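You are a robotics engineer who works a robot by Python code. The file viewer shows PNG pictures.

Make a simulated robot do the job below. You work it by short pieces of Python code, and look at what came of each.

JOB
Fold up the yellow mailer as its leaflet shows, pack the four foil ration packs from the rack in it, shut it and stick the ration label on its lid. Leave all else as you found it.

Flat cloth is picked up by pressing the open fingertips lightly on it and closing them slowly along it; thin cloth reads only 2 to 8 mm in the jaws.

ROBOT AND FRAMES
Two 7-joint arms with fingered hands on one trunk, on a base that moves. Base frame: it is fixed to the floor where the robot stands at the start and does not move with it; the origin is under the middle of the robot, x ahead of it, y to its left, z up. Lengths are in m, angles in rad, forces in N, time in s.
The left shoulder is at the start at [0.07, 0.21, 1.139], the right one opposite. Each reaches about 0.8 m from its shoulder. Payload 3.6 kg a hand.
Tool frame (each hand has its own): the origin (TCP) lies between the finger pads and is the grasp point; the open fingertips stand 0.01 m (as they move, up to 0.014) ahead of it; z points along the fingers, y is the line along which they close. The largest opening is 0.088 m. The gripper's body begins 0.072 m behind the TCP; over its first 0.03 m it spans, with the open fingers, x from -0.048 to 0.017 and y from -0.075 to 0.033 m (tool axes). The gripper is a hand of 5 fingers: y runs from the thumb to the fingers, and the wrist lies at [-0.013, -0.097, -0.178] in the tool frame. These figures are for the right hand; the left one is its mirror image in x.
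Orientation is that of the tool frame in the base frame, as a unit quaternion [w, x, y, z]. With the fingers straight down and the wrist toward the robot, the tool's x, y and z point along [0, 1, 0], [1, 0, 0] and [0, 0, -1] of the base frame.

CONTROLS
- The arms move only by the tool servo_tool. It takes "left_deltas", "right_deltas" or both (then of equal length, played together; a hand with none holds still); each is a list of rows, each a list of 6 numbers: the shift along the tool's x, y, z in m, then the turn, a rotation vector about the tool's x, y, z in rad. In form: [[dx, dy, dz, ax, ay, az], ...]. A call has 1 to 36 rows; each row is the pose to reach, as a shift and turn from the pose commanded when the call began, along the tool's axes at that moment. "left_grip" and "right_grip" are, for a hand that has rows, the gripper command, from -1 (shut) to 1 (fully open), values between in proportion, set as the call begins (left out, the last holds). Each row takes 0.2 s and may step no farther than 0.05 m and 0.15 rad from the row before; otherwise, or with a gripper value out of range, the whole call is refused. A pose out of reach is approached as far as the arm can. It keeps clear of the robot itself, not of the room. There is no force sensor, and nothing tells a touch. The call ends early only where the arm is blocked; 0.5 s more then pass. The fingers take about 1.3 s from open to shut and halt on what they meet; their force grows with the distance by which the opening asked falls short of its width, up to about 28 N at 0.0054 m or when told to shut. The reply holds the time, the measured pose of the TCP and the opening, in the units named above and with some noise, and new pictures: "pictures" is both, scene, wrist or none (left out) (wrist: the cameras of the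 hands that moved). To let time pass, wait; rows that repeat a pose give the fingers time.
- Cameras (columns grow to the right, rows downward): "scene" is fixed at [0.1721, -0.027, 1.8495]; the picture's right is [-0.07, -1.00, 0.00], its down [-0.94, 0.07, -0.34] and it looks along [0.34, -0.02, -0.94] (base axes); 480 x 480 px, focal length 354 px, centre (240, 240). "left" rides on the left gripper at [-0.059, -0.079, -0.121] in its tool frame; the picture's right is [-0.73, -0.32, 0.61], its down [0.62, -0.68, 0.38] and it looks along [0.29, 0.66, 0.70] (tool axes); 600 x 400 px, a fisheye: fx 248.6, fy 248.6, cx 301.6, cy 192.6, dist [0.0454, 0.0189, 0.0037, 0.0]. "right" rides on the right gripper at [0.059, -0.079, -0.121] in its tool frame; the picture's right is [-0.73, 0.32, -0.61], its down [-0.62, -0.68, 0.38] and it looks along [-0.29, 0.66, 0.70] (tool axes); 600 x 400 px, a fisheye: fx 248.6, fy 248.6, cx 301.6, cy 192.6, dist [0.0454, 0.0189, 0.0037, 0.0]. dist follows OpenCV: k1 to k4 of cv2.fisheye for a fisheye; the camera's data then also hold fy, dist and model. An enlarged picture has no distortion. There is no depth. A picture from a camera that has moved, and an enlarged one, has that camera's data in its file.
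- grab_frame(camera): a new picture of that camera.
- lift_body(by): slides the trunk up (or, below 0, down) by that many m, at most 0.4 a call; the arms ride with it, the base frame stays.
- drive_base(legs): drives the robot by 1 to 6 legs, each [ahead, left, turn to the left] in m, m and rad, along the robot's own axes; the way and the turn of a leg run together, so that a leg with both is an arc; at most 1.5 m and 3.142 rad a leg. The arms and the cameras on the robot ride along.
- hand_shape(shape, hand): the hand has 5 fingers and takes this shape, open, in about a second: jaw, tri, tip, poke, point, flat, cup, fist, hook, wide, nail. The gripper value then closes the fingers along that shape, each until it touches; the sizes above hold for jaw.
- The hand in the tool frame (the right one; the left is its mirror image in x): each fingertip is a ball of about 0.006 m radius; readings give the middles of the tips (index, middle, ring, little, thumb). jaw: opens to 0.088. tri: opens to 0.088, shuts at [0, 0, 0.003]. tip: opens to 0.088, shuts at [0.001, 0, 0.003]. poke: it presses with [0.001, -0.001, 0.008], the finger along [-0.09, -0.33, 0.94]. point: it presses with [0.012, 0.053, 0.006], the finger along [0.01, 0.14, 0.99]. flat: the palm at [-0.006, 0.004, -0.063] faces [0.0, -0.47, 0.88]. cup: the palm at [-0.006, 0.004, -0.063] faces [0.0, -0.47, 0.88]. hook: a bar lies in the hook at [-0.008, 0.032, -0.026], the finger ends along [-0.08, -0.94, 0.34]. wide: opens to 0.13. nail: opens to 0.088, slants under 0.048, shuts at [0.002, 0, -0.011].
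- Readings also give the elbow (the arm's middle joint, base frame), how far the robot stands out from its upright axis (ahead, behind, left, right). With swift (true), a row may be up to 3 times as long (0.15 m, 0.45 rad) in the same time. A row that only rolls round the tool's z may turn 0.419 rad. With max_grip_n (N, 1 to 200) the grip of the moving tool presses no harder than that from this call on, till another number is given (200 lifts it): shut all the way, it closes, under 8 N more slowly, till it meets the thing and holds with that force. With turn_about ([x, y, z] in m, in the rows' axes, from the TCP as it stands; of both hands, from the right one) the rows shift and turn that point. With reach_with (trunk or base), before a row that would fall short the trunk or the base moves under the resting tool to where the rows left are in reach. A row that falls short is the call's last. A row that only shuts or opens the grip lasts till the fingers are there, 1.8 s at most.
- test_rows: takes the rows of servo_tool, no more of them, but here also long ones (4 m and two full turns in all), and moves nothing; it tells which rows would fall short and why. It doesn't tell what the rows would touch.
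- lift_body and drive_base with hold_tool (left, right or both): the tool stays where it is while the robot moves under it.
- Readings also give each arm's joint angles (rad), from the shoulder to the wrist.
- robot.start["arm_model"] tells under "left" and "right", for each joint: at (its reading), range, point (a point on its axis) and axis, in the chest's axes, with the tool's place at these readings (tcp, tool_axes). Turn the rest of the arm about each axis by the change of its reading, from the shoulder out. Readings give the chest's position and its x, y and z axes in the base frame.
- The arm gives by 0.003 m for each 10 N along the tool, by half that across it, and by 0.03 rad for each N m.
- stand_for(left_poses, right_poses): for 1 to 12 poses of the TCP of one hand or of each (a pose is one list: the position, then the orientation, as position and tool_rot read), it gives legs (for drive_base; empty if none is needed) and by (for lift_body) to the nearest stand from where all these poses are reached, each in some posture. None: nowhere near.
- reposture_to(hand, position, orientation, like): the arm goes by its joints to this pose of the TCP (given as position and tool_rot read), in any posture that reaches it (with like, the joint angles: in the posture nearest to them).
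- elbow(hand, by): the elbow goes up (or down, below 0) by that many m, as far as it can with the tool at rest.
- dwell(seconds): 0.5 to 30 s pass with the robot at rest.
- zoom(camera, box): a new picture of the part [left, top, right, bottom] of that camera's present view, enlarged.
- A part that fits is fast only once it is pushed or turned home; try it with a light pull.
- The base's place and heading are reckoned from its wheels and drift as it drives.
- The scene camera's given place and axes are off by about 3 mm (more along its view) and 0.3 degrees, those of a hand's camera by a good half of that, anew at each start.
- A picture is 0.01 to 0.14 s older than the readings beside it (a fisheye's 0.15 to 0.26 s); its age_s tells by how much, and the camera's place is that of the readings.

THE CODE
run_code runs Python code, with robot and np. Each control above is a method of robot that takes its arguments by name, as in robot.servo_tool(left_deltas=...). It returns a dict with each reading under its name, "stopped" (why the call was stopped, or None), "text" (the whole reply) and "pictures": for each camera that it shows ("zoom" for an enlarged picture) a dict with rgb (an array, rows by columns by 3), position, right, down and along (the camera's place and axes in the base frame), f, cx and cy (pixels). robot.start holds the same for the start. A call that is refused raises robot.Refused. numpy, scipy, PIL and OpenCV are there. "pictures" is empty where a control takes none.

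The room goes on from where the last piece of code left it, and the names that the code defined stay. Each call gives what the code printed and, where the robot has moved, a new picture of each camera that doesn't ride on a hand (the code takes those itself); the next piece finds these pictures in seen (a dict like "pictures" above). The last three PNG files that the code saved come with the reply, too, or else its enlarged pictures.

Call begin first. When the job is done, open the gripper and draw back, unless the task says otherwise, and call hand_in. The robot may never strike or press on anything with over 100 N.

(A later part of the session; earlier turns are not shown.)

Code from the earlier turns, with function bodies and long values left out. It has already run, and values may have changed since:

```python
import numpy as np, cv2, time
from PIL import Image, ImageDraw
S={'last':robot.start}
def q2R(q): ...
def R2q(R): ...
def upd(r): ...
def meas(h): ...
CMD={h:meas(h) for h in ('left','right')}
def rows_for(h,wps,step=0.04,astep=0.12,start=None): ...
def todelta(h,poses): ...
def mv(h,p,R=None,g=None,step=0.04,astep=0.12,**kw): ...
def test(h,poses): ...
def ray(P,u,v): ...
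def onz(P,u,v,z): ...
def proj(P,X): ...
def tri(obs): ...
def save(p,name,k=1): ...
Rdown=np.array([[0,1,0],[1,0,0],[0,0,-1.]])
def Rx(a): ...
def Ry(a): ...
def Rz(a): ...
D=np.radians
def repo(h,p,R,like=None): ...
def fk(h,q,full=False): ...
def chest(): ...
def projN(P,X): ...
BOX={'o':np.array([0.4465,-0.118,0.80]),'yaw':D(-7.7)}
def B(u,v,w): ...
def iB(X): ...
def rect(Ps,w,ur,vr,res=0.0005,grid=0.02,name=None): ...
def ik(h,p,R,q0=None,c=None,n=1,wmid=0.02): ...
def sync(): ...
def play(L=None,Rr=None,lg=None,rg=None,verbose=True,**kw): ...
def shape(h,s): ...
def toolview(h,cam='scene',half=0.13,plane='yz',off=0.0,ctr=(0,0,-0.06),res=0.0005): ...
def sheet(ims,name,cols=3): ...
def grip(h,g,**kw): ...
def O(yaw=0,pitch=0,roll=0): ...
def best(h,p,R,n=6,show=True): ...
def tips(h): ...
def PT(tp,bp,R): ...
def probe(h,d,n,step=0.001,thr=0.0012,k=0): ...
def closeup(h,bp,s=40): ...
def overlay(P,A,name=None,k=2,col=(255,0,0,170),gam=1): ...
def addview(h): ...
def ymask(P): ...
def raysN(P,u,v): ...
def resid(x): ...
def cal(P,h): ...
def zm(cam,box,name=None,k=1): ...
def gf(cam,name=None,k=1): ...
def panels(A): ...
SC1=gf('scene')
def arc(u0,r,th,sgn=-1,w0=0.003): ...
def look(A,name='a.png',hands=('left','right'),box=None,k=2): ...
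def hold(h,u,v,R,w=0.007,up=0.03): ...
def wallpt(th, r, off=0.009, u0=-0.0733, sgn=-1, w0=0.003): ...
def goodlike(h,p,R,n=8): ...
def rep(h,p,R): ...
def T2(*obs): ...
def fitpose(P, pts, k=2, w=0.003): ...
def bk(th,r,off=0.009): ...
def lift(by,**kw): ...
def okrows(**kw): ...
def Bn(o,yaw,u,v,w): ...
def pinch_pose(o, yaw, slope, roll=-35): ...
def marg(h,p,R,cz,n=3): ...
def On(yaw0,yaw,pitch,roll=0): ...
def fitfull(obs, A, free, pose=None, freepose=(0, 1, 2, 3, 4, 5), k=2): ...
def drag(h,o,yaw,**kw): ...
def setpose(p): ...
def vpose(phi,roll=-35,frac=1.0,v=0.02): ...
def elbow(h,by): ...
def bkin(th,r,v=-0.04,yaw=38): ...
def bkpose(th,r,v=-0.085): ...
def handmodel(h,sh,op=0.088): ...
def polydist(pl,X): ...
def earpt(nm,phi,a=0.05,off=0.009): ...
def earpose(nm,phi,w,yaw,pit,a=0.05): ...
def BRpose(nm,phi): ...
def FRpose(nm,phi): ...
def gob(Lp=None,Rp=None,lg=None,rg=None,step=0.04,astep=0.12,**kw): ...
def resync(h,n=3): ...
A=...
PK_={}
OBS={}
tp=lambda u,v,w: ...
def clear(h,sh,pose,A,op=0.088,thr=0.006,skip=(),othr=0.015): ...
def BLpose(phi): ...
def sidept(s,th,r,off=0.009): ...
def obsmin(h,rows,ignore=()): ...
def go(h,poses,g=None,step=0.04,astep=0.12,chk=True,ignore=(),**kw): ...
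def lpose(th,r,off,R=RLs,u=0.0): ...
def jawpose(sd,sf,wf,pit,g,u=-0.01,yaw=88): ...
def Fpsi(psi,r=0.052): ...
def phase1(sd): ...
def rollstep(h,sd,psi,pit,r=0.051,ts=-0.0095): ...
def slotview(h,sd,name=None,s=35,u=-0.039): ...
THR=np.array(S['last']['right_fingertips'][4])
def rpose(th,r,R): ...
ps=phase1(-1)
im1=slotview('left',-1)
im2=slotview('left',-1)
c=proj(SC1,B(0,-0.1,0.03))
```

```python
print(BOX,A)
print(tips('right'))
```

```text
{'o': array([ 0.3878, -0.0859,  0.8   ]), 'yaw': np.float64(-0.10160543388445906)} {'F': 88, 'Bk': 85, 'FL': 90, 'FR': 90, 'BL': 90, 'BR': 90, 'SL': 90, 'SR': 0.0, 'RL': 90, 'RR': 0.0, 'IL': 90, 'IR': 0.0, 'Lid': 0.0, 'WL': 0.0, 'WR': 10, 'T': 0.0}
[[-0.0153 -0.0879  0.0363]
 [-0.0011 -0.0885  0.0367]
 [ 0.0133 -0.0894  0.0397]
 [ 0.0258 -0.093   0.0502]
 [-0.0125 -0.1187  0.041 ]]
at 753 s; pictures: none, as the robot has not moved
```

```python
A.update(SR=90,RR=90,IR=75)
look(A)
slotview('left',-1,'s.png',s=45)
```

```text
at 756 s; pictures: a.png, h.png, s.png
```

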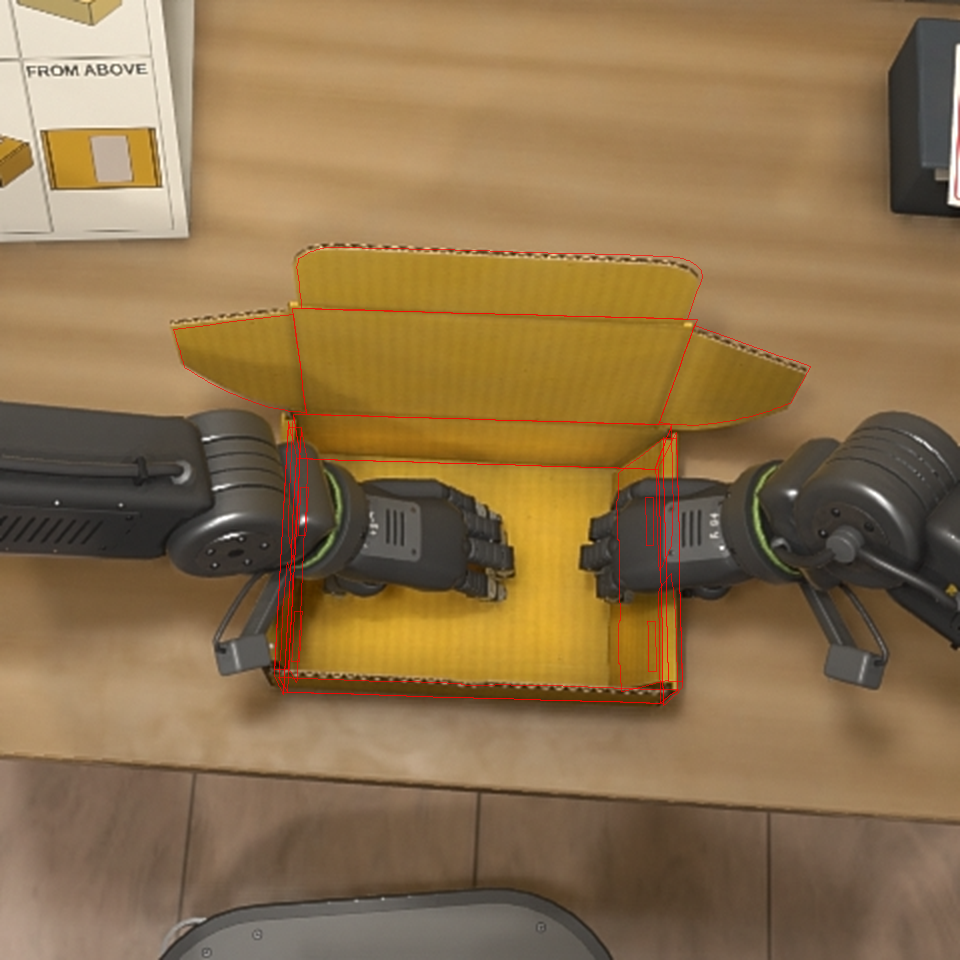

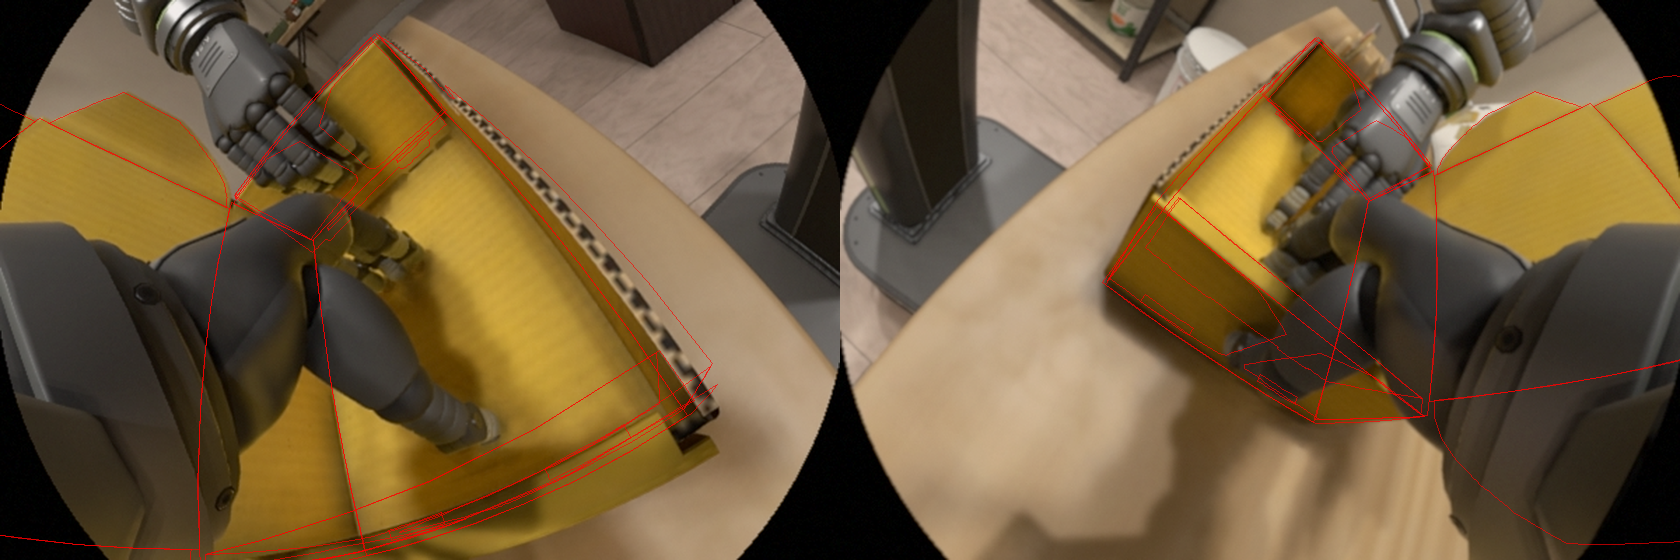

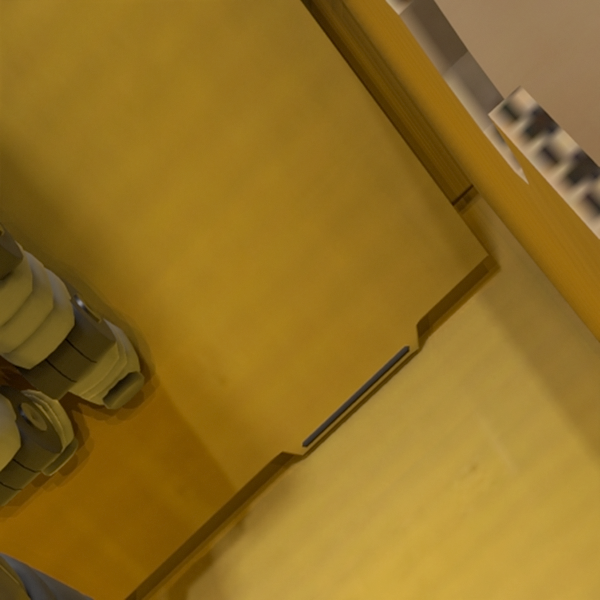

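```python
p=iB(CMD['right'][0]); R=CMD['right'][1]
mv('right',B(p[0],p[1]+0.002,p[2]+0.006),R,step=0.002)
r=grip('right',-1,max_grip_n=28)
print(tips('right'))
slotview('left',-1,'s.png',s=45)
```

```text
right box mm [ -10.3 -110.9   41.5] err [ 0.2 -1.1 -2.2] aerr 0.004 open 0.0125 t 757.8
right box mm [ -11.2 -110.5   42.2] err [-0.8 -0.7 -1.5] aerr 0.004 open 0.0103 t 759.1
[[-0.0118 -0.0992  0.0383]
 [-0.0001 -0.0993  0.0392]
 [ 0.012  -0.0988  0.0421]
 [ 0.025  -0.0991  0.0508]
 [-0.0108 -0.1148  0.0427]]
at 761 s; pictures: scene, s.png
```

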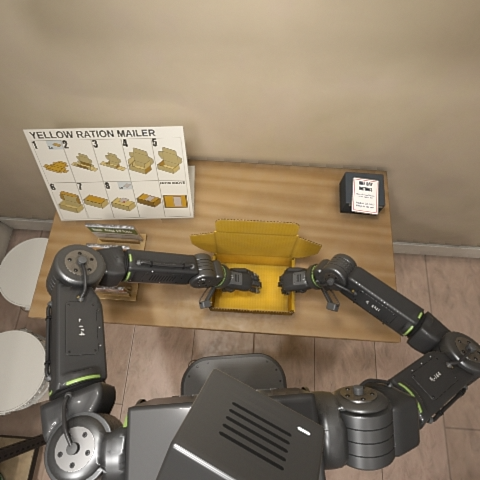

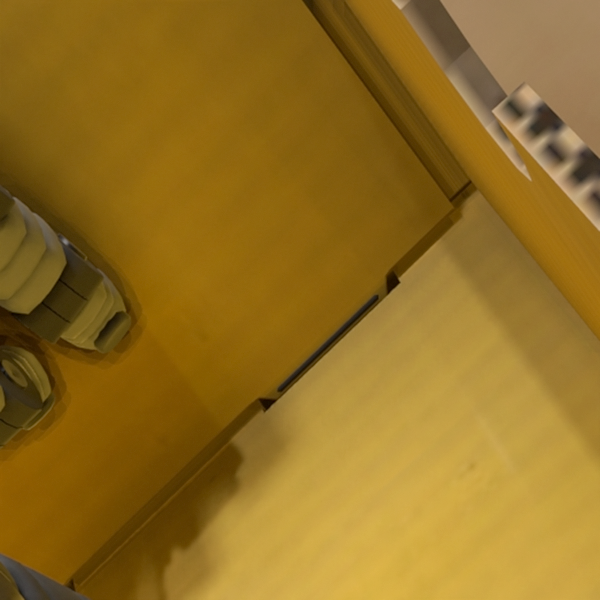

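```python
p=iB(CMD['right'][0]); R=CMD['right'][1]
mv('right',B(p[0],p[1]+0.001,p[2]-0.003),R,step=0.002)
a=slotview('left',-1,s=30)
mv('right',B(p[0],p[1]+0.001,p[2]-0.006),R,step=0.002)
r=upd(robot.dwell(seconds=1.5)); print(r['right_opening'])
print(tips('right'))
b=slotview('left',-1,s=30)
sheet([a,b],'s.png',2)
```

```text
right box mm [ -12.4 -109.5   41.9] err [-2.  -0.7  1.2] aerr 0.003 open 0.0103 t 763.6
right box mm [ -12.7 -109.4   41.4] err [-2.3 -0.6  3.7] aerr 0.004 open 0.011 t 765.7
0.0102
[[-0.0158 -0.0993  0.0369]
 [ 0.0001 -0.0984  0.0393]
 [ 0.0126 -0.0977  0.0399]
 [ 0.0263 -0.1001  0.0505]
 [-0.0103 -0.115   0.0414]]
at 767 s; pictures: scene, s.png
```

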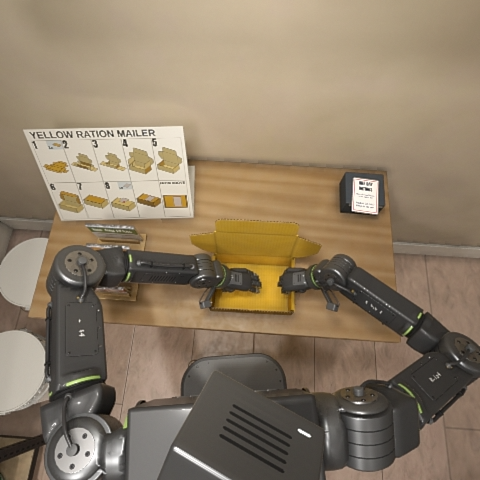

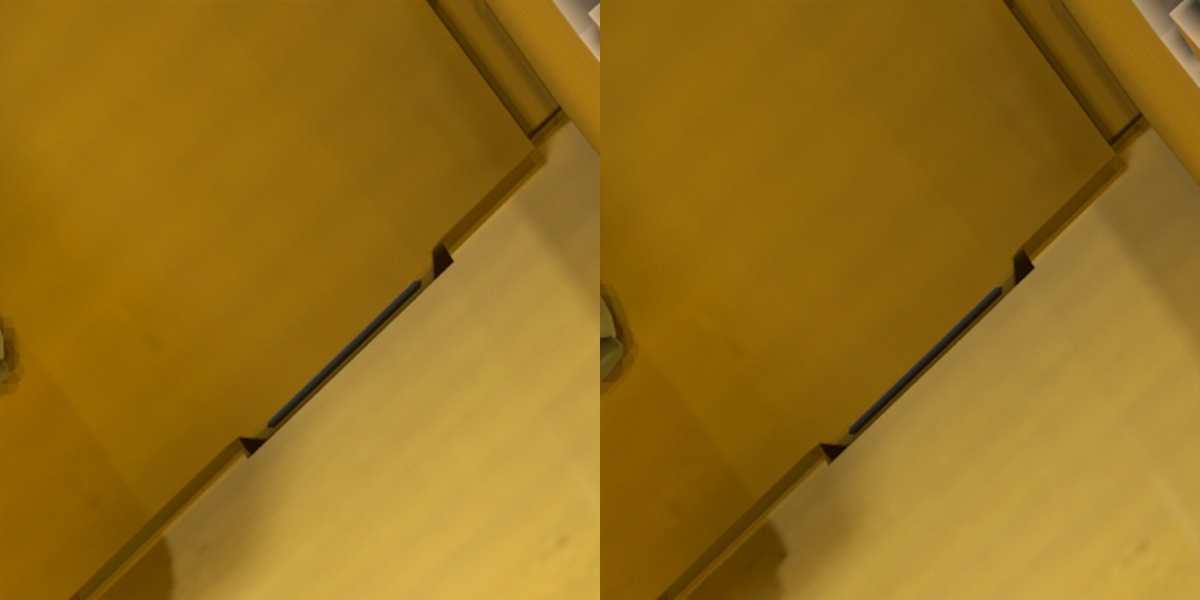

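```python
p=iB(CMD['right'][0]); R=CMD['right'][1]
mv('right',B(p[0]-0.001,p[1],p[2]+0.003),R,step=0.003)
grip('right',-0.3)
a=slotview('left',-1,s=30)
p=iB(CMD['right'][0])
mv('right',B(p[0],p[1]+0.002,p[2]+0.075),R,step=0.015)
b=slotview('left',-1,s=60,u=0)
sheet([a,b],'s.png',2)
A.update(IR=90)
look(A)
```

```text
right box mm [ -10.6 -109.    41.2] err [ 0.9 -0.2  0.5] aerr 0.004 open 0.0102 t 768.2
right box mm [ -11.1 -107.7   42. ] err [0.4 1.1 1.3] aerr 0.003 open 0.0298 t 769.7
right box mm [ -11.1 -104.8  115.9] err [0.4 2.  0.2] aerr 0.002 open 0.0302 t 771.5
at 772 s; pictures: scene, s.png, a.png, h.png
```

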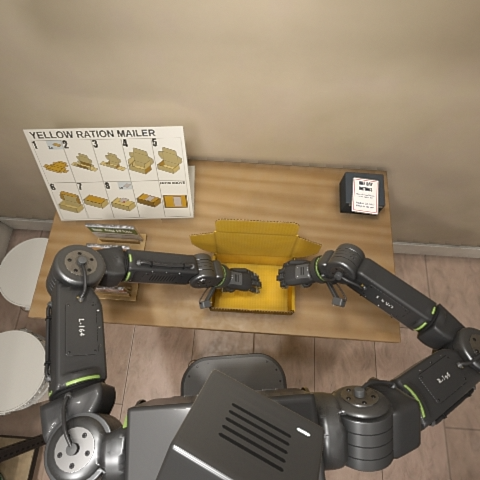

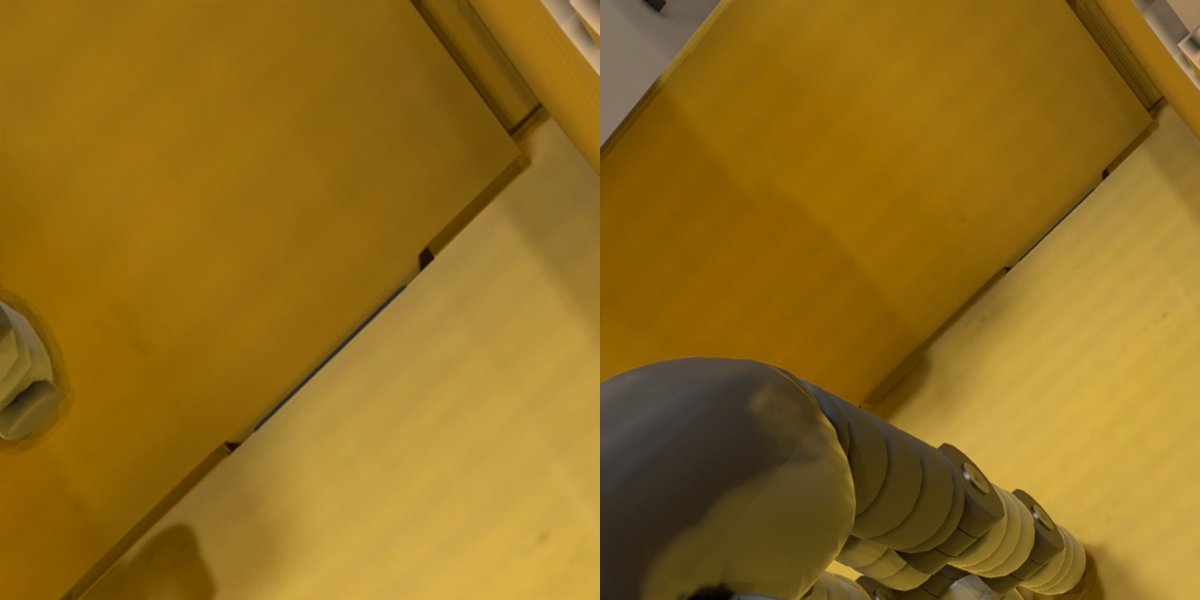

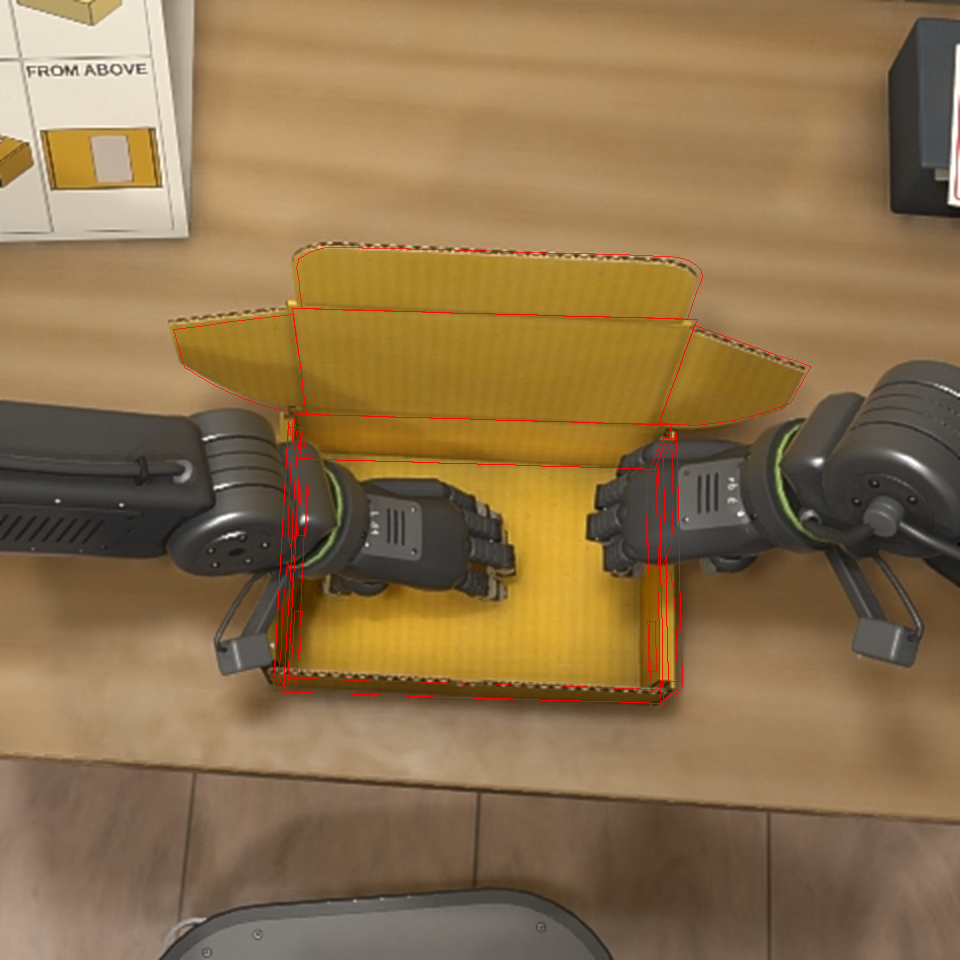

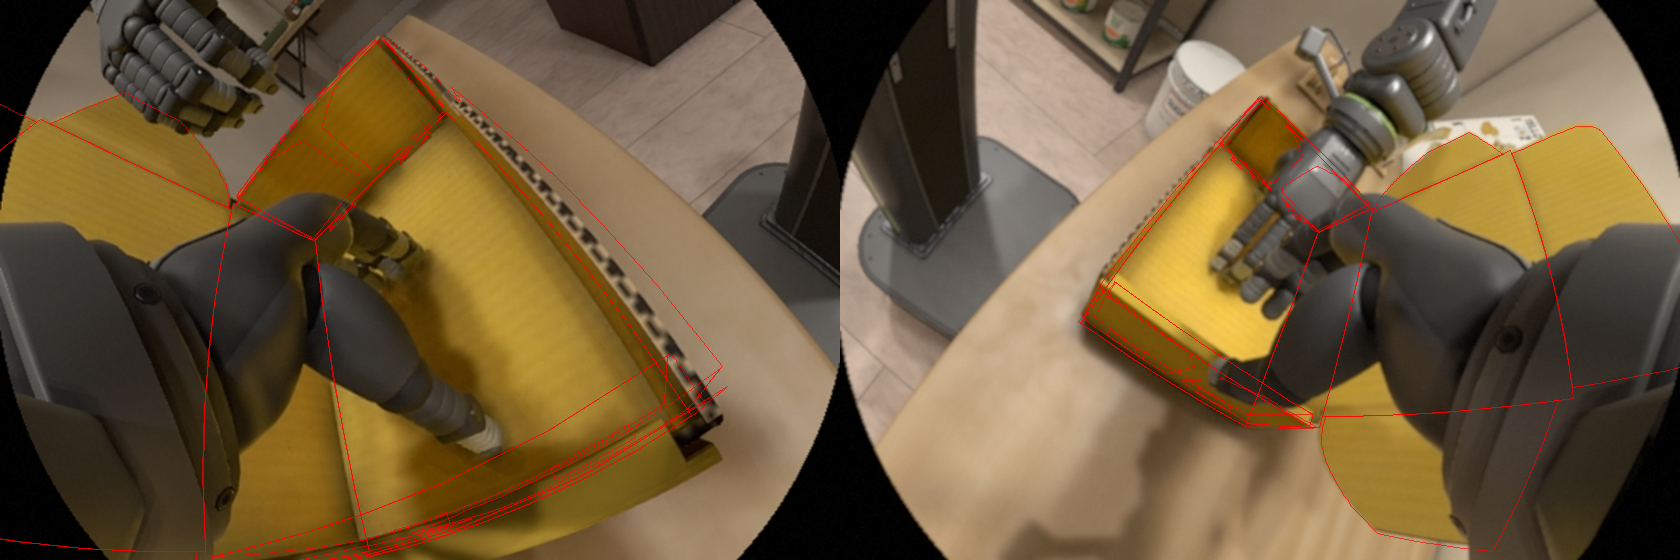

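```python
p=iB(CMD['left'][0]); R=CMD['left'][1]
print(clear('left','jaw',(B(p[0],p[1],0.13),R),A))
mv('left',B(p[0],p[1],0.02),R,step=0.007)
go('left',[(B(p[0],p[1],0.13),R),(B(p[0]-0.02,p[1]+0.09,0.15),R)])
p=iB(CMD['right'][0]); R=CMD['right'][1]
go('right',[(B(p[0]-0.02,p[1]-0.03,0.15),R)])
look(A)
a=slotview('left',-1,s=45,u=0); b=slotview('right',1,s=45,u=0); sheet([a,b],'s.png',2)
```

```text
left box mm [-8.2 36.6 20.8] err [-0.2 -1.4  0.8] aerr 0.002 open 0.088 t 772.8
left box mm [-29.  127.  152.6] err [-1.  -1.   2.6] aerr 0.002 open 0.088 t 774.6
right box mm [ -32.  -137.1  149.8] err [-0.6 -0.3 -0.2] aerr 0.003 open 0.0302 t 776.2
at 776 s; pictures: scene, a.png, h.png, s.png
```

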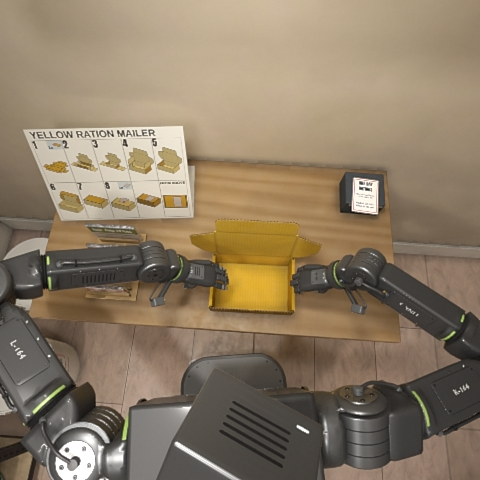

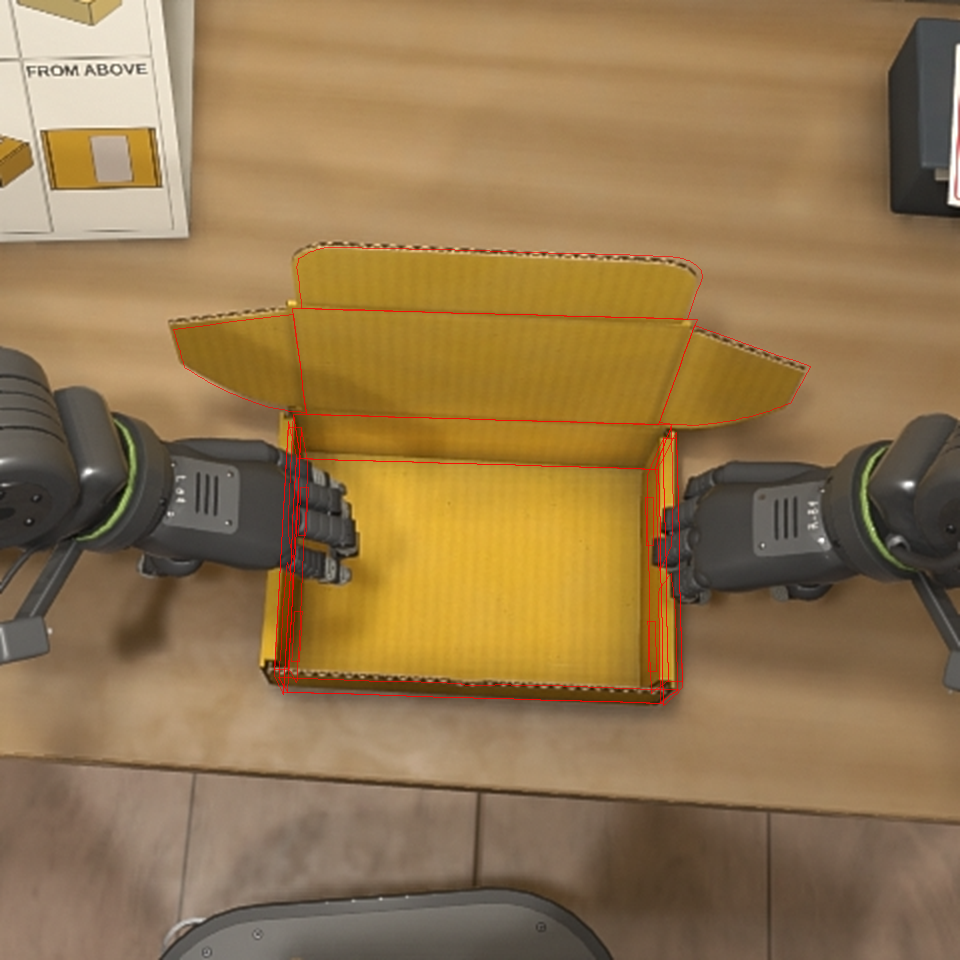

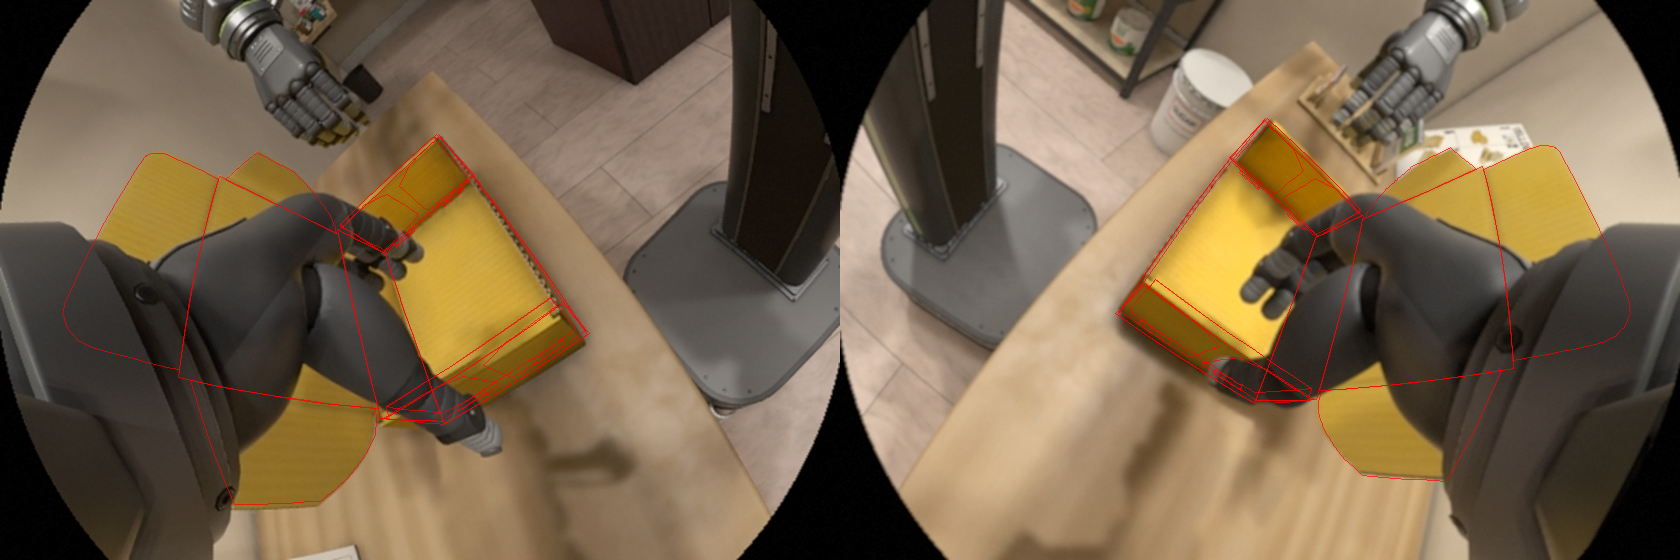

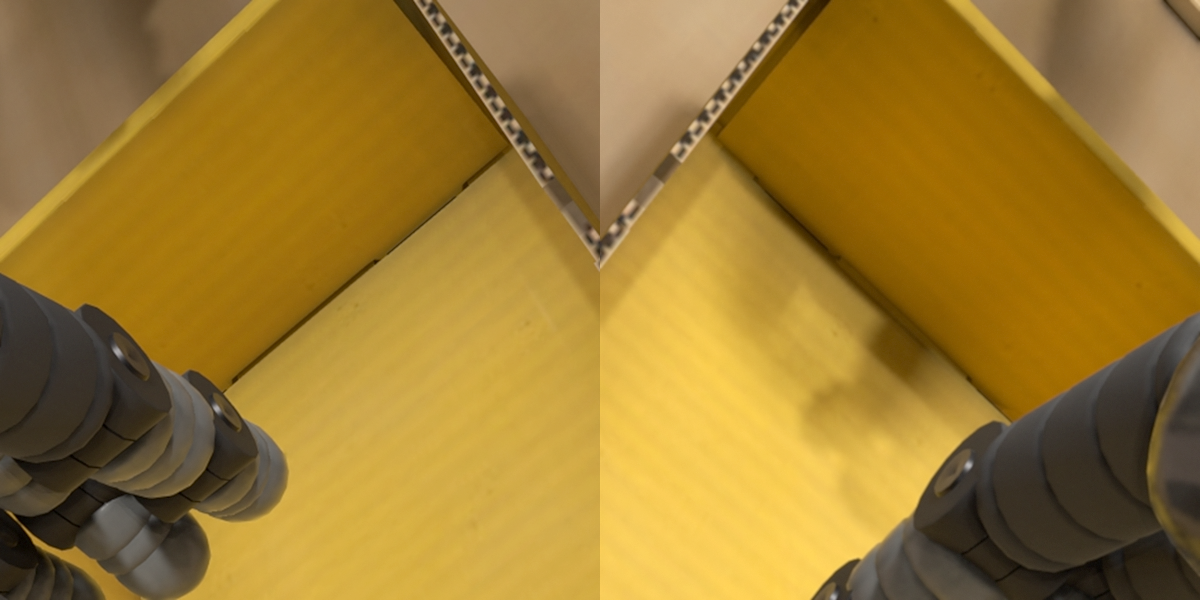

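```python
pl=panels(A)
for k in ['F','Bk','SL','RL','IL','Lid','WL','T']: print(k,np.round(pl[k]*1000,1).tolist())
Q=zm('scene',[20,115,200,235]); Image.fromarray(Q['rgb']).resize((1350,900),Image.LANCZOS).save('l.png')
c=proj(SC1,B(0.0,0,0.05)); s=55
Z2=zm('scene',[c[0]-s,c[1]-s,c[0]+s,c[1]+s]); overlay(Z2,A,'a.png',k=2)
print(PK_); print(OBS.keys())
```

```text
F [[-73.3, -112.4, 3.0], [-75.9, -112.4, 77.7], [-75.9, -10.9, 77.7], [-75.6, -7.9, 70.3], [-75.5, 0.0, 67.3], [-75.6, 7.9, 70.3], [-75.9, 10.9, 77.7], [-75.9, 112.4, 77.7], [-73.3, 112.4, 3.0]]
Bk [[73.3, -112.4, 3.0], [79.8, -112.4, 77.5], [79.8, 112.4, 77.5], [73.3, 112.4, 3.0]]
SL [[-74.8, 114.9, 3.0], [-74.8, 114.9, 78.3], [74.8, 114.9, 78.3], [74.8, 114.9, 3.0]]
RL [[-71.3, 114.9, 78.3], [-71.3, 106.9, 78.3], [71.3, 106.9, 78.3], [71.3, 114.9, 78.3]]
IL [[-70.8, 106.9, 78.3], [-68.0, 106.9, 7.0], [-52.5, 106.9, 7.0], [-50.5, 106.9, 4.0], [-26.7, 106.9, 4.0], [-24.8, 106.9, 7.0], [24.8, 106.9, 7.0], [26.7, 106.9, 4.0], [50.5, 106.9, 4.0], [52.5, 106.9, 7.0], [68.0, 106.9, 7.0], [70.8, 106.9, 78.3]]
Lid [[79.8, -104.5, 77.5], [92.4, -104.5, 221.5], [92.4, 104.5, 221.5], [79.8, 104.5, 77.5]]
WL [[80.1, 104.5, 80.4], [80.2, 114.4, 81.9], [80.7, 126.3, 87.3], [81.4, 137.1, 96.2], [82.5, 148.0, 108.1], [83.7, 158.9, 122.4], [85.4, 169.6, 141.1], [89.8, 169.6, 191.4], [91.8, 104.5, 214.6]]
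T [[92.4, -99.5, 221.5], [96.5, -99.5, 268.8], [97.2, -98.0, 276.7], [97.8, -93.1, 283.6], [98.3, -86.1, 288.6], [98.4, -78.2, 290.1], [98.4, 78.2, 290.1], [98.3, 86.1, 288.6], [97.8, 93.1, 283.6], [97.2, 98.0, 276.7], [96.5, 99.5, 268.8], [92.4, 99.5, 221.5]]
{'rice': array([[0.5569, 0.2407, 0.9142],
       [0.5646, 0.2394, 0.9169],
       [0.5753, 0.3772, 0.9157],
       [0.5828, 0.3764, 0.9153]]), 'oats': array([[0.5037, 0.2552, 0.9006],
       [0.5115, 0.2549, 0.9004],
       [0.5203, 0.377 , 0.901 ],
       [0.529 , 0.3774, 0.8993]]), 'cocoa': array([[0.45  , 0.27  , 0.8845],
       [0.4581, 0.2692, 0.8843],
       [0.4646, 0.3765, 0.8855],
       [0.4732, 0.3768, 0.8832]]), 'bar': array([[0.3962, 0.2778, 0.8648],
       [0.4045, 0.2772, 0.8652],
       [0.4101, 0.3845, 0.8665],
       [0.4187, 0.3849, 0.8643]])}
dict_keys(['rice', 'oats', 'cocoa', 'bar', 'rack', 'leaflet', 'dispTop', 'dispFront', 'dispSide', 'rails'])
at 776 s; pictures: l.png, a.png
```

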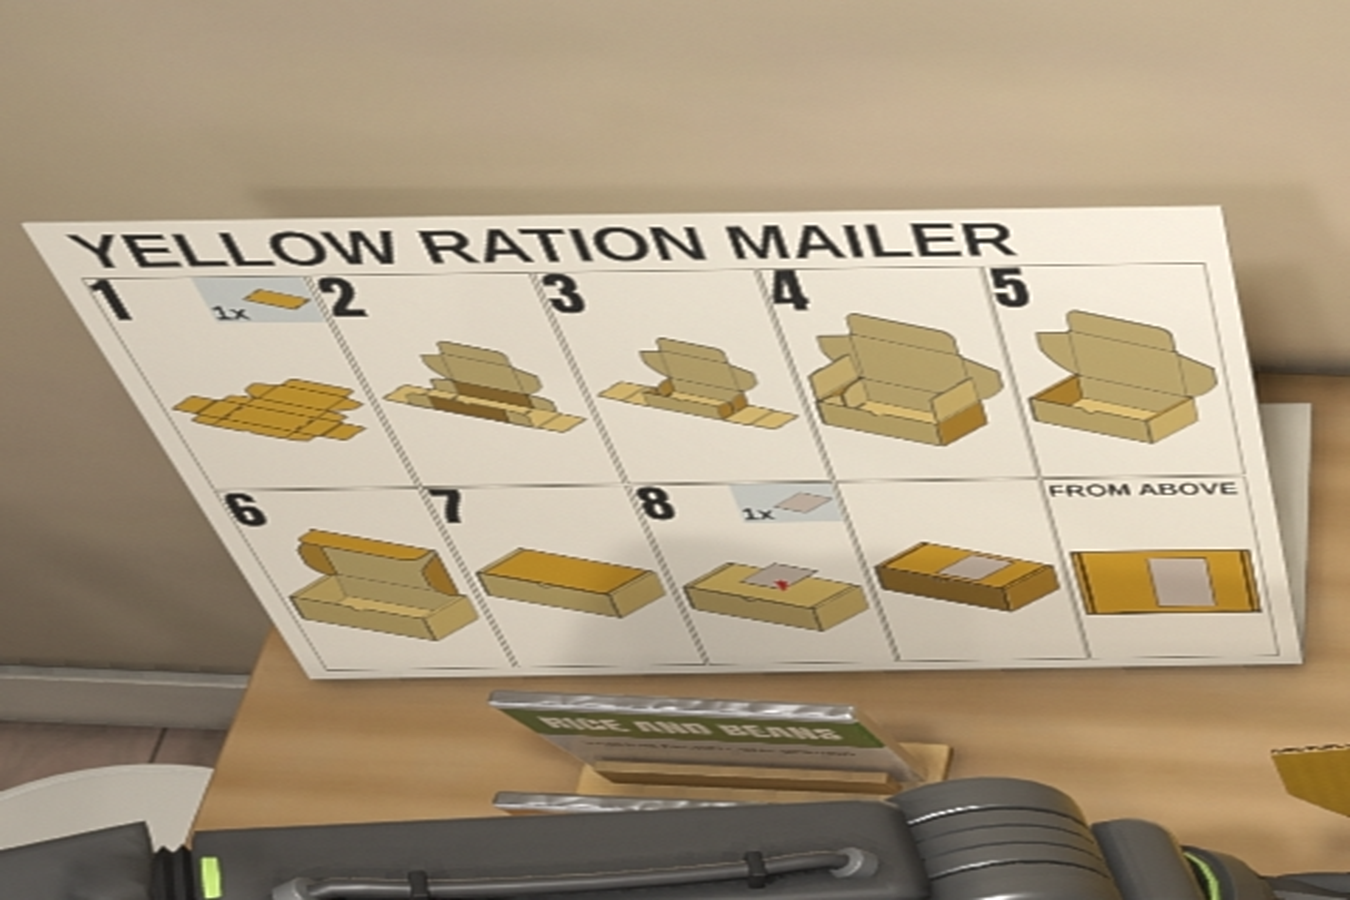

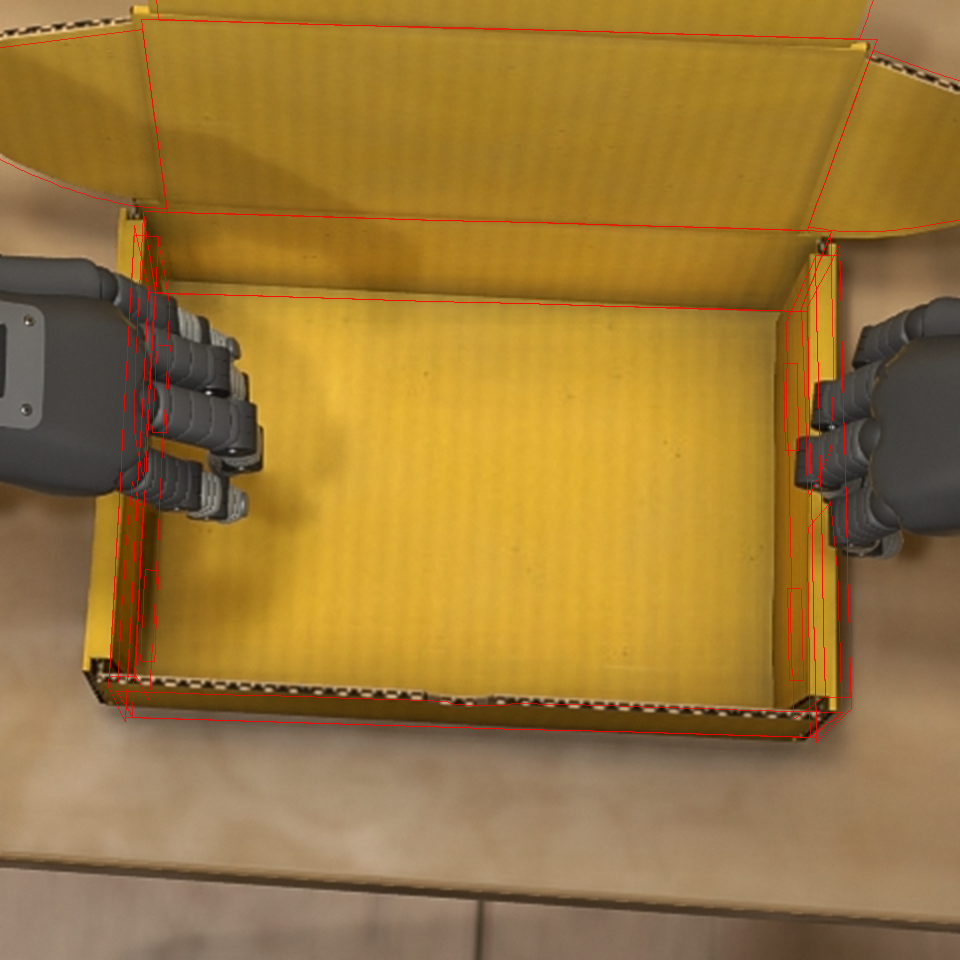

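```python
pl=panels(A); print(np.round(pl['SR']*1000,1).tolist())
obs=[(Z2,'F',7,100,677),(Z2,'F',1,823,716),(Z2,'F',6,428,697),(Z2,'F',2,490,700),(Z2,'Lid',2,138,10),(Z2,'Lid',1,862,45),(Z2,'Bk',2,135,205),(Z2,'Bk',1,824,240),(Z2,'SL',1,89,668),(Z2,'SL',2,124,208)]
p,AA=fitfull(obs,A,['F','Bk','SL'],freepose=(0,1,5))
setpose(p); A=AA
overlay(Z2,A,'a.png',k=2)
for k,(pl_,t) in OBS.items(): print(k,np.round(pl_,3).tolist(),t)
```

```text
[[-74.8, -114.9, 3.0], [-74.8, -114.9, 78.3], [74.8, -114.9, 78.3], [74.8, -114.9, 3.0]]
pose [2.7 4.3 0. ] [ 0.   0.  -1.3] {'F': 86.9, 'Bk': 85.6, 'SL': 89.4} res [1.2 0.3 1.7 2.7 1.9 3.7 3.3 3.5 0.9 1. ]
BOX [ 0.3908 -0.0819  0.8   ] -7.120466556696114
rice [[0.561, 0.24, 0.916], [0.579, 0.377, 0.916], [0.579, 0.377, 0.805], [0.561, 0.24, 0.805]] 0.005
oats [[0.508, 0.255, 0.9], [0.525, 0.377, 0.9], [0.525, 0.377, 0.805], [0.508, 0.255, 0.805]] 0.005
cocoa [[0.454, 0.27, 0.884], [0.469, 0.377, 0.884], [0.469, 0.377, 0.805], [0.454, 0.27, 0.805]] 0.005
bar [[0.4, 0.277, 0.865], [0.414, 0.385, 0.865], [0.414, 0.385, 0.805], [0.4, 0.277, 0.805]] 0.005
rack [[0.376, 0.258, 0.805], [0.582, 0.23, 0.805], [0.602, 0.379, 0.805], [0.396, 0.407, 0.805]] 0.004
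leaflet [[0.632, 0.085, 0.8], [0.654, 0.506, 0.8], [0.809, 0.498, 1.057], [0.788, 0.077, 1.057]] 0.004
dispTop [[0.586, -0.378, 0.885], [0.725, -0.396, 0.885], [0.709, -0.52, 0.885], [0.57, -0.502, 0.885]] 0.008
dispFront [[0.616, -0.382, 0.8], [0.616, -0.382, 0.885], [0.6, -0.506, 0.885], [0.6, -0.506, 0.8]] 0.003
dispSide [[0.616, -0.382, 0.8], [0.616, -0.382, 0.885], [0.725, -0.396, 0.885], [0.725, -0.396, 0.8]] 0.003
rails [[0.393, 0.267, 0.821], [0.568, 0.243, 0.821], [0.585, 0.37, 0.821], [0.41, 0.394, 0.821]] 0.006
at 776 s; pictures: a.png
```

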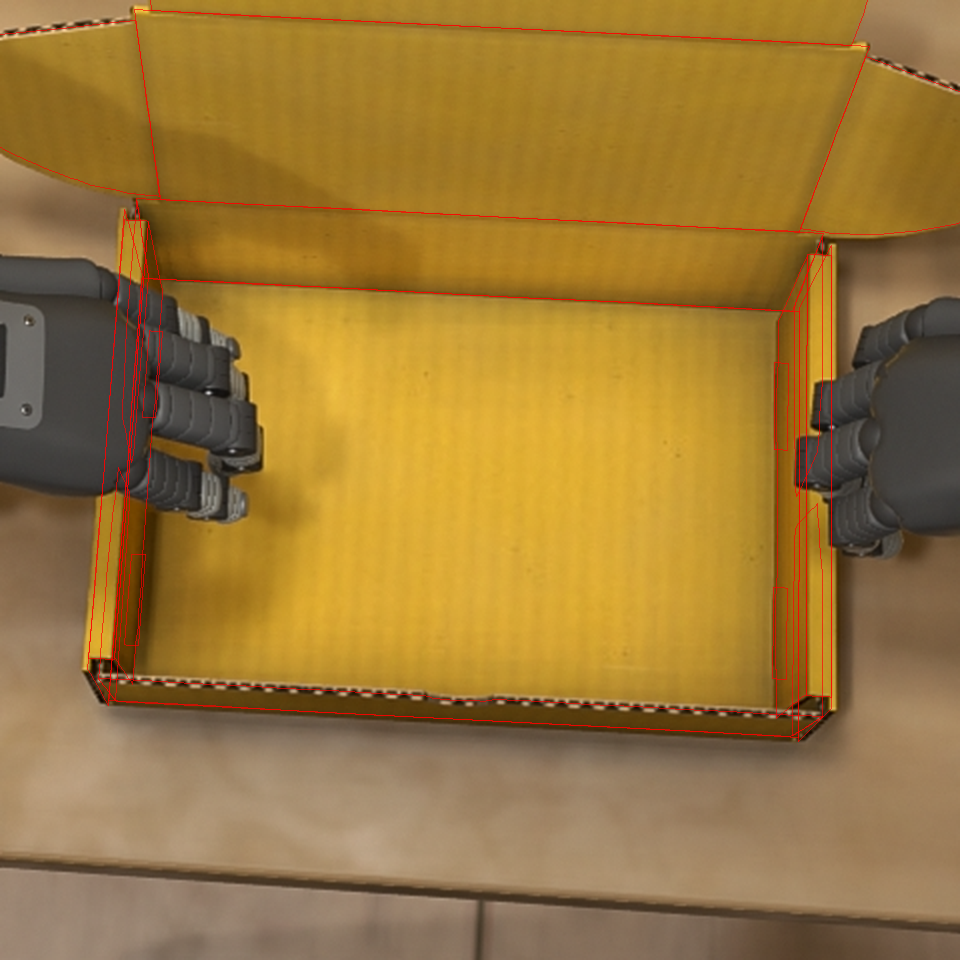

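```python
r=S['r'] if 'r' in S else None
print(S.keys())
def RKo(roll=0,pitch=0): return Rz(D(-7.7))@Rdown@Rx(D(pitch))@Ry(D(roll))
PC={k:v.mean(0) for k,v in PK_.items()}; print(PC)
for roll in (0,-20,20):
    print(roll, RKo(roll)@np.array([0,0,1.]))
```

```text
(by, **kw)
dict_keys(['last', 'ok', 'Z', 'left', 'right'])
{'rice': array([0.5699, 0.3084, 0.9155]), 'oats': array([0.5161, 0.3161, 0.9003]), 'cocoa': array([0.4615, 0.3231, 0.8844]), 'bar': array([0.4074, 0.3311, 0.8652])}
0 [ 0.  0. -1.]
-20 [-0.0458 -0.3389 -0.9397]
20 [ 0.0458  0.3389 -0.9397]
at 776 s; pictures: none, as the robot has not moved
```

```python
print(S['last']['chest_position'] if 'chest_position' in S['last'] else [k for k in S['last']])
for roll in (0,-15,-30):
    print('roll',roll)
    for nm,p,R in [('rice',PC['rice']-[0,0,0.02],RKo(roll)),('riceup',PC['rice']+[0,0,0.11],RKo(roll)),('bar',PC['bar']-[0,0,0.02],RKo(roll)),('barup',PC['bar']+[0,0,0.11],RKo(roll)),('above',B(0,0,0.19),O(0,-10,roll)),('tilt',B(0.025,0,0.085),O(0,-30,roll)),('low',B(-0.02,0,0.025),O(0,-5,roll))]:
        b=best('left',p,R,show=False); print('  ',nm,[(round(float(x[1]),2),np.round(x[2],2).tolist()) for x in b[:1]])
```

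```text
['stopped', 'text', 'time', 'left_position', 'left_tool_rot', 'left_opening', 'left_shape', 'left_fingertips', 'left_joint angles', 'left_elbow', 'right_position', 'right_tool_rot', 'right_opening', 'right_shape', 'right_fingertips', 'right_joint angles', 'right_elbow', "right joints allow a turn about the tool's z of", 'trunk travel left (down, up)', 'robot x, y, heading', 'stands out', 'chest position', 'chest axes', 'pictures']
roll 0
   rice [(0.62, [1.07, 1.07, -1.37, 1.65, 0.93, -0.79, 0.64])]
   riceup [(0.48, [1.65, 1.15, -1.73, 1.77, -1.92, 0.92, -2.52])]
   bar [(0.4, [0.27, 1.42, -0.91, 2.11, 0.48, -0.66, 1.0])]
   barup [(0.19, [0.22, 1.7, -0.56, 2.33, 0.91, -0.75, 0.89])]
   above [(0.21, [2.14, -0.19, -2.19, 2.14, -2.18, 1.2, -0.7])]
   tilt [(0.33, [-0.08, -0.07, -0.9, 1.92, -0.92, -1.04, 0.82])]
   low [(0.09, [1.55, -0.2, -2.37, 1.89, -2.54, 1.32, -0.72])]
roll -15
   rice [(0.75, [0.96, 1.09, -1.24, 1.53, 1.35, -0.66, 0.36])]
   riceup [(0.54, [1.35, 1.19, -1.38, 1.67, 1.48, -0.88, 0.43])]
   bar [(0.53, [0.48, 1.48, -1.16, 1.98, -2.23, 0.33, -2.37])]
   barup [(0.31, [0.5, 1.73, -0.87, 2.2, 1.35, -0.5, 0.58])]
   above [(0.23, [2.01, 0.01, -2.21, 2.25, -2.52, 1.18, -0.55])]
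   tilt [(0.5, [-0.0, 0.12, -0.92, 2.0, -0.65, -0.92, 0.98])]
   low [(0.12, [0.27, 0.25, -1.15, 1.97, -0.19, -1.3, 1.2])]
roll -30
   rice [(0.74, [0.82, 1.06, -1.05, 1.37, 1.8, -0.68, -0.01])]
   riceup [(0.56, [1.13, 1.19, -1.13, 1.55, 1.79, -0.86, 0.23])]
   bar [(0.69, [-0.22, 1.35, -0.37, 1.82, 1.89, -0.39, -0.16])]
   barup [(0.45, [0.89, 1.7, -1.3, 2.06, 2.0, -0.46, 0.03])]
   above [(0.13, [1.35, 0.44, -1.78, 2.31, 0.27, -1.28, 2.11])]
   tilt [(0.51, [0.18, 0.35, -1.05, 2.0, -0.52, -0.76, 1.35])]
   low [(0.42, [0.29, 0.4, -1.17, 1.99, -0.09, -0.99, 1.38])]
at 776 s; pictures: none, as the robot has not moved
```

```python
p=iB(CMD['right'][0]); R=CMD['right'][1]
go('right',[(B(-0.02,-0.19,0.15),R)])
RR_=RKo(-20)
go('left',[(B(-0.04,0.16,0.20),O(-80)),(np.array([0.42,0.27,1.02]),O(-35,0,-10)),(PC['rice']+[0,0,0.075],RR_)],g=-0.1)
print(S['last']['left_joint angles'],S['last']['chest position'])
P=gf('left')
def drawpk(P,name=None,k=2,keys=None):
    im=Image.fromarray(P['rgb']).resize((P['rgb'].shape[1]*k,P['rgb'].shape[0]*k),Image.LANCZOS); d=ImageDraw.Draw(im)
    for kk,v in PK_.items():
        if keys and kk not in keys: continue
        pts=[tuple(np.array(proj(P,v[i]))*k) for i in (0,1,3,2,0)]; d.line(pts,fill=(255,0,0))
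    if name: im.save(name)
    return im
drawpk(P,'h.png')
Q=zm('scene',[60,200,170,310]); drawpk(Q,'a.png')
```

```text
right box mm [ -21.  -189.   152.2] err [-1.   1.   2.2] aerr 0.005 open 0.0302 t 777.2
left box mm [129.9 408.1 192.3] err [ 0.6 -1.4  1.8] aerr 0.008 open 0.0399 t 780.8
[1.827, 1.141, -2.138, 1.611, 1.855, -0.529, 0.281] [0.0016, 0.0001, 1.2266]
at 781 s; pictures: scene, h.png, a.png
```

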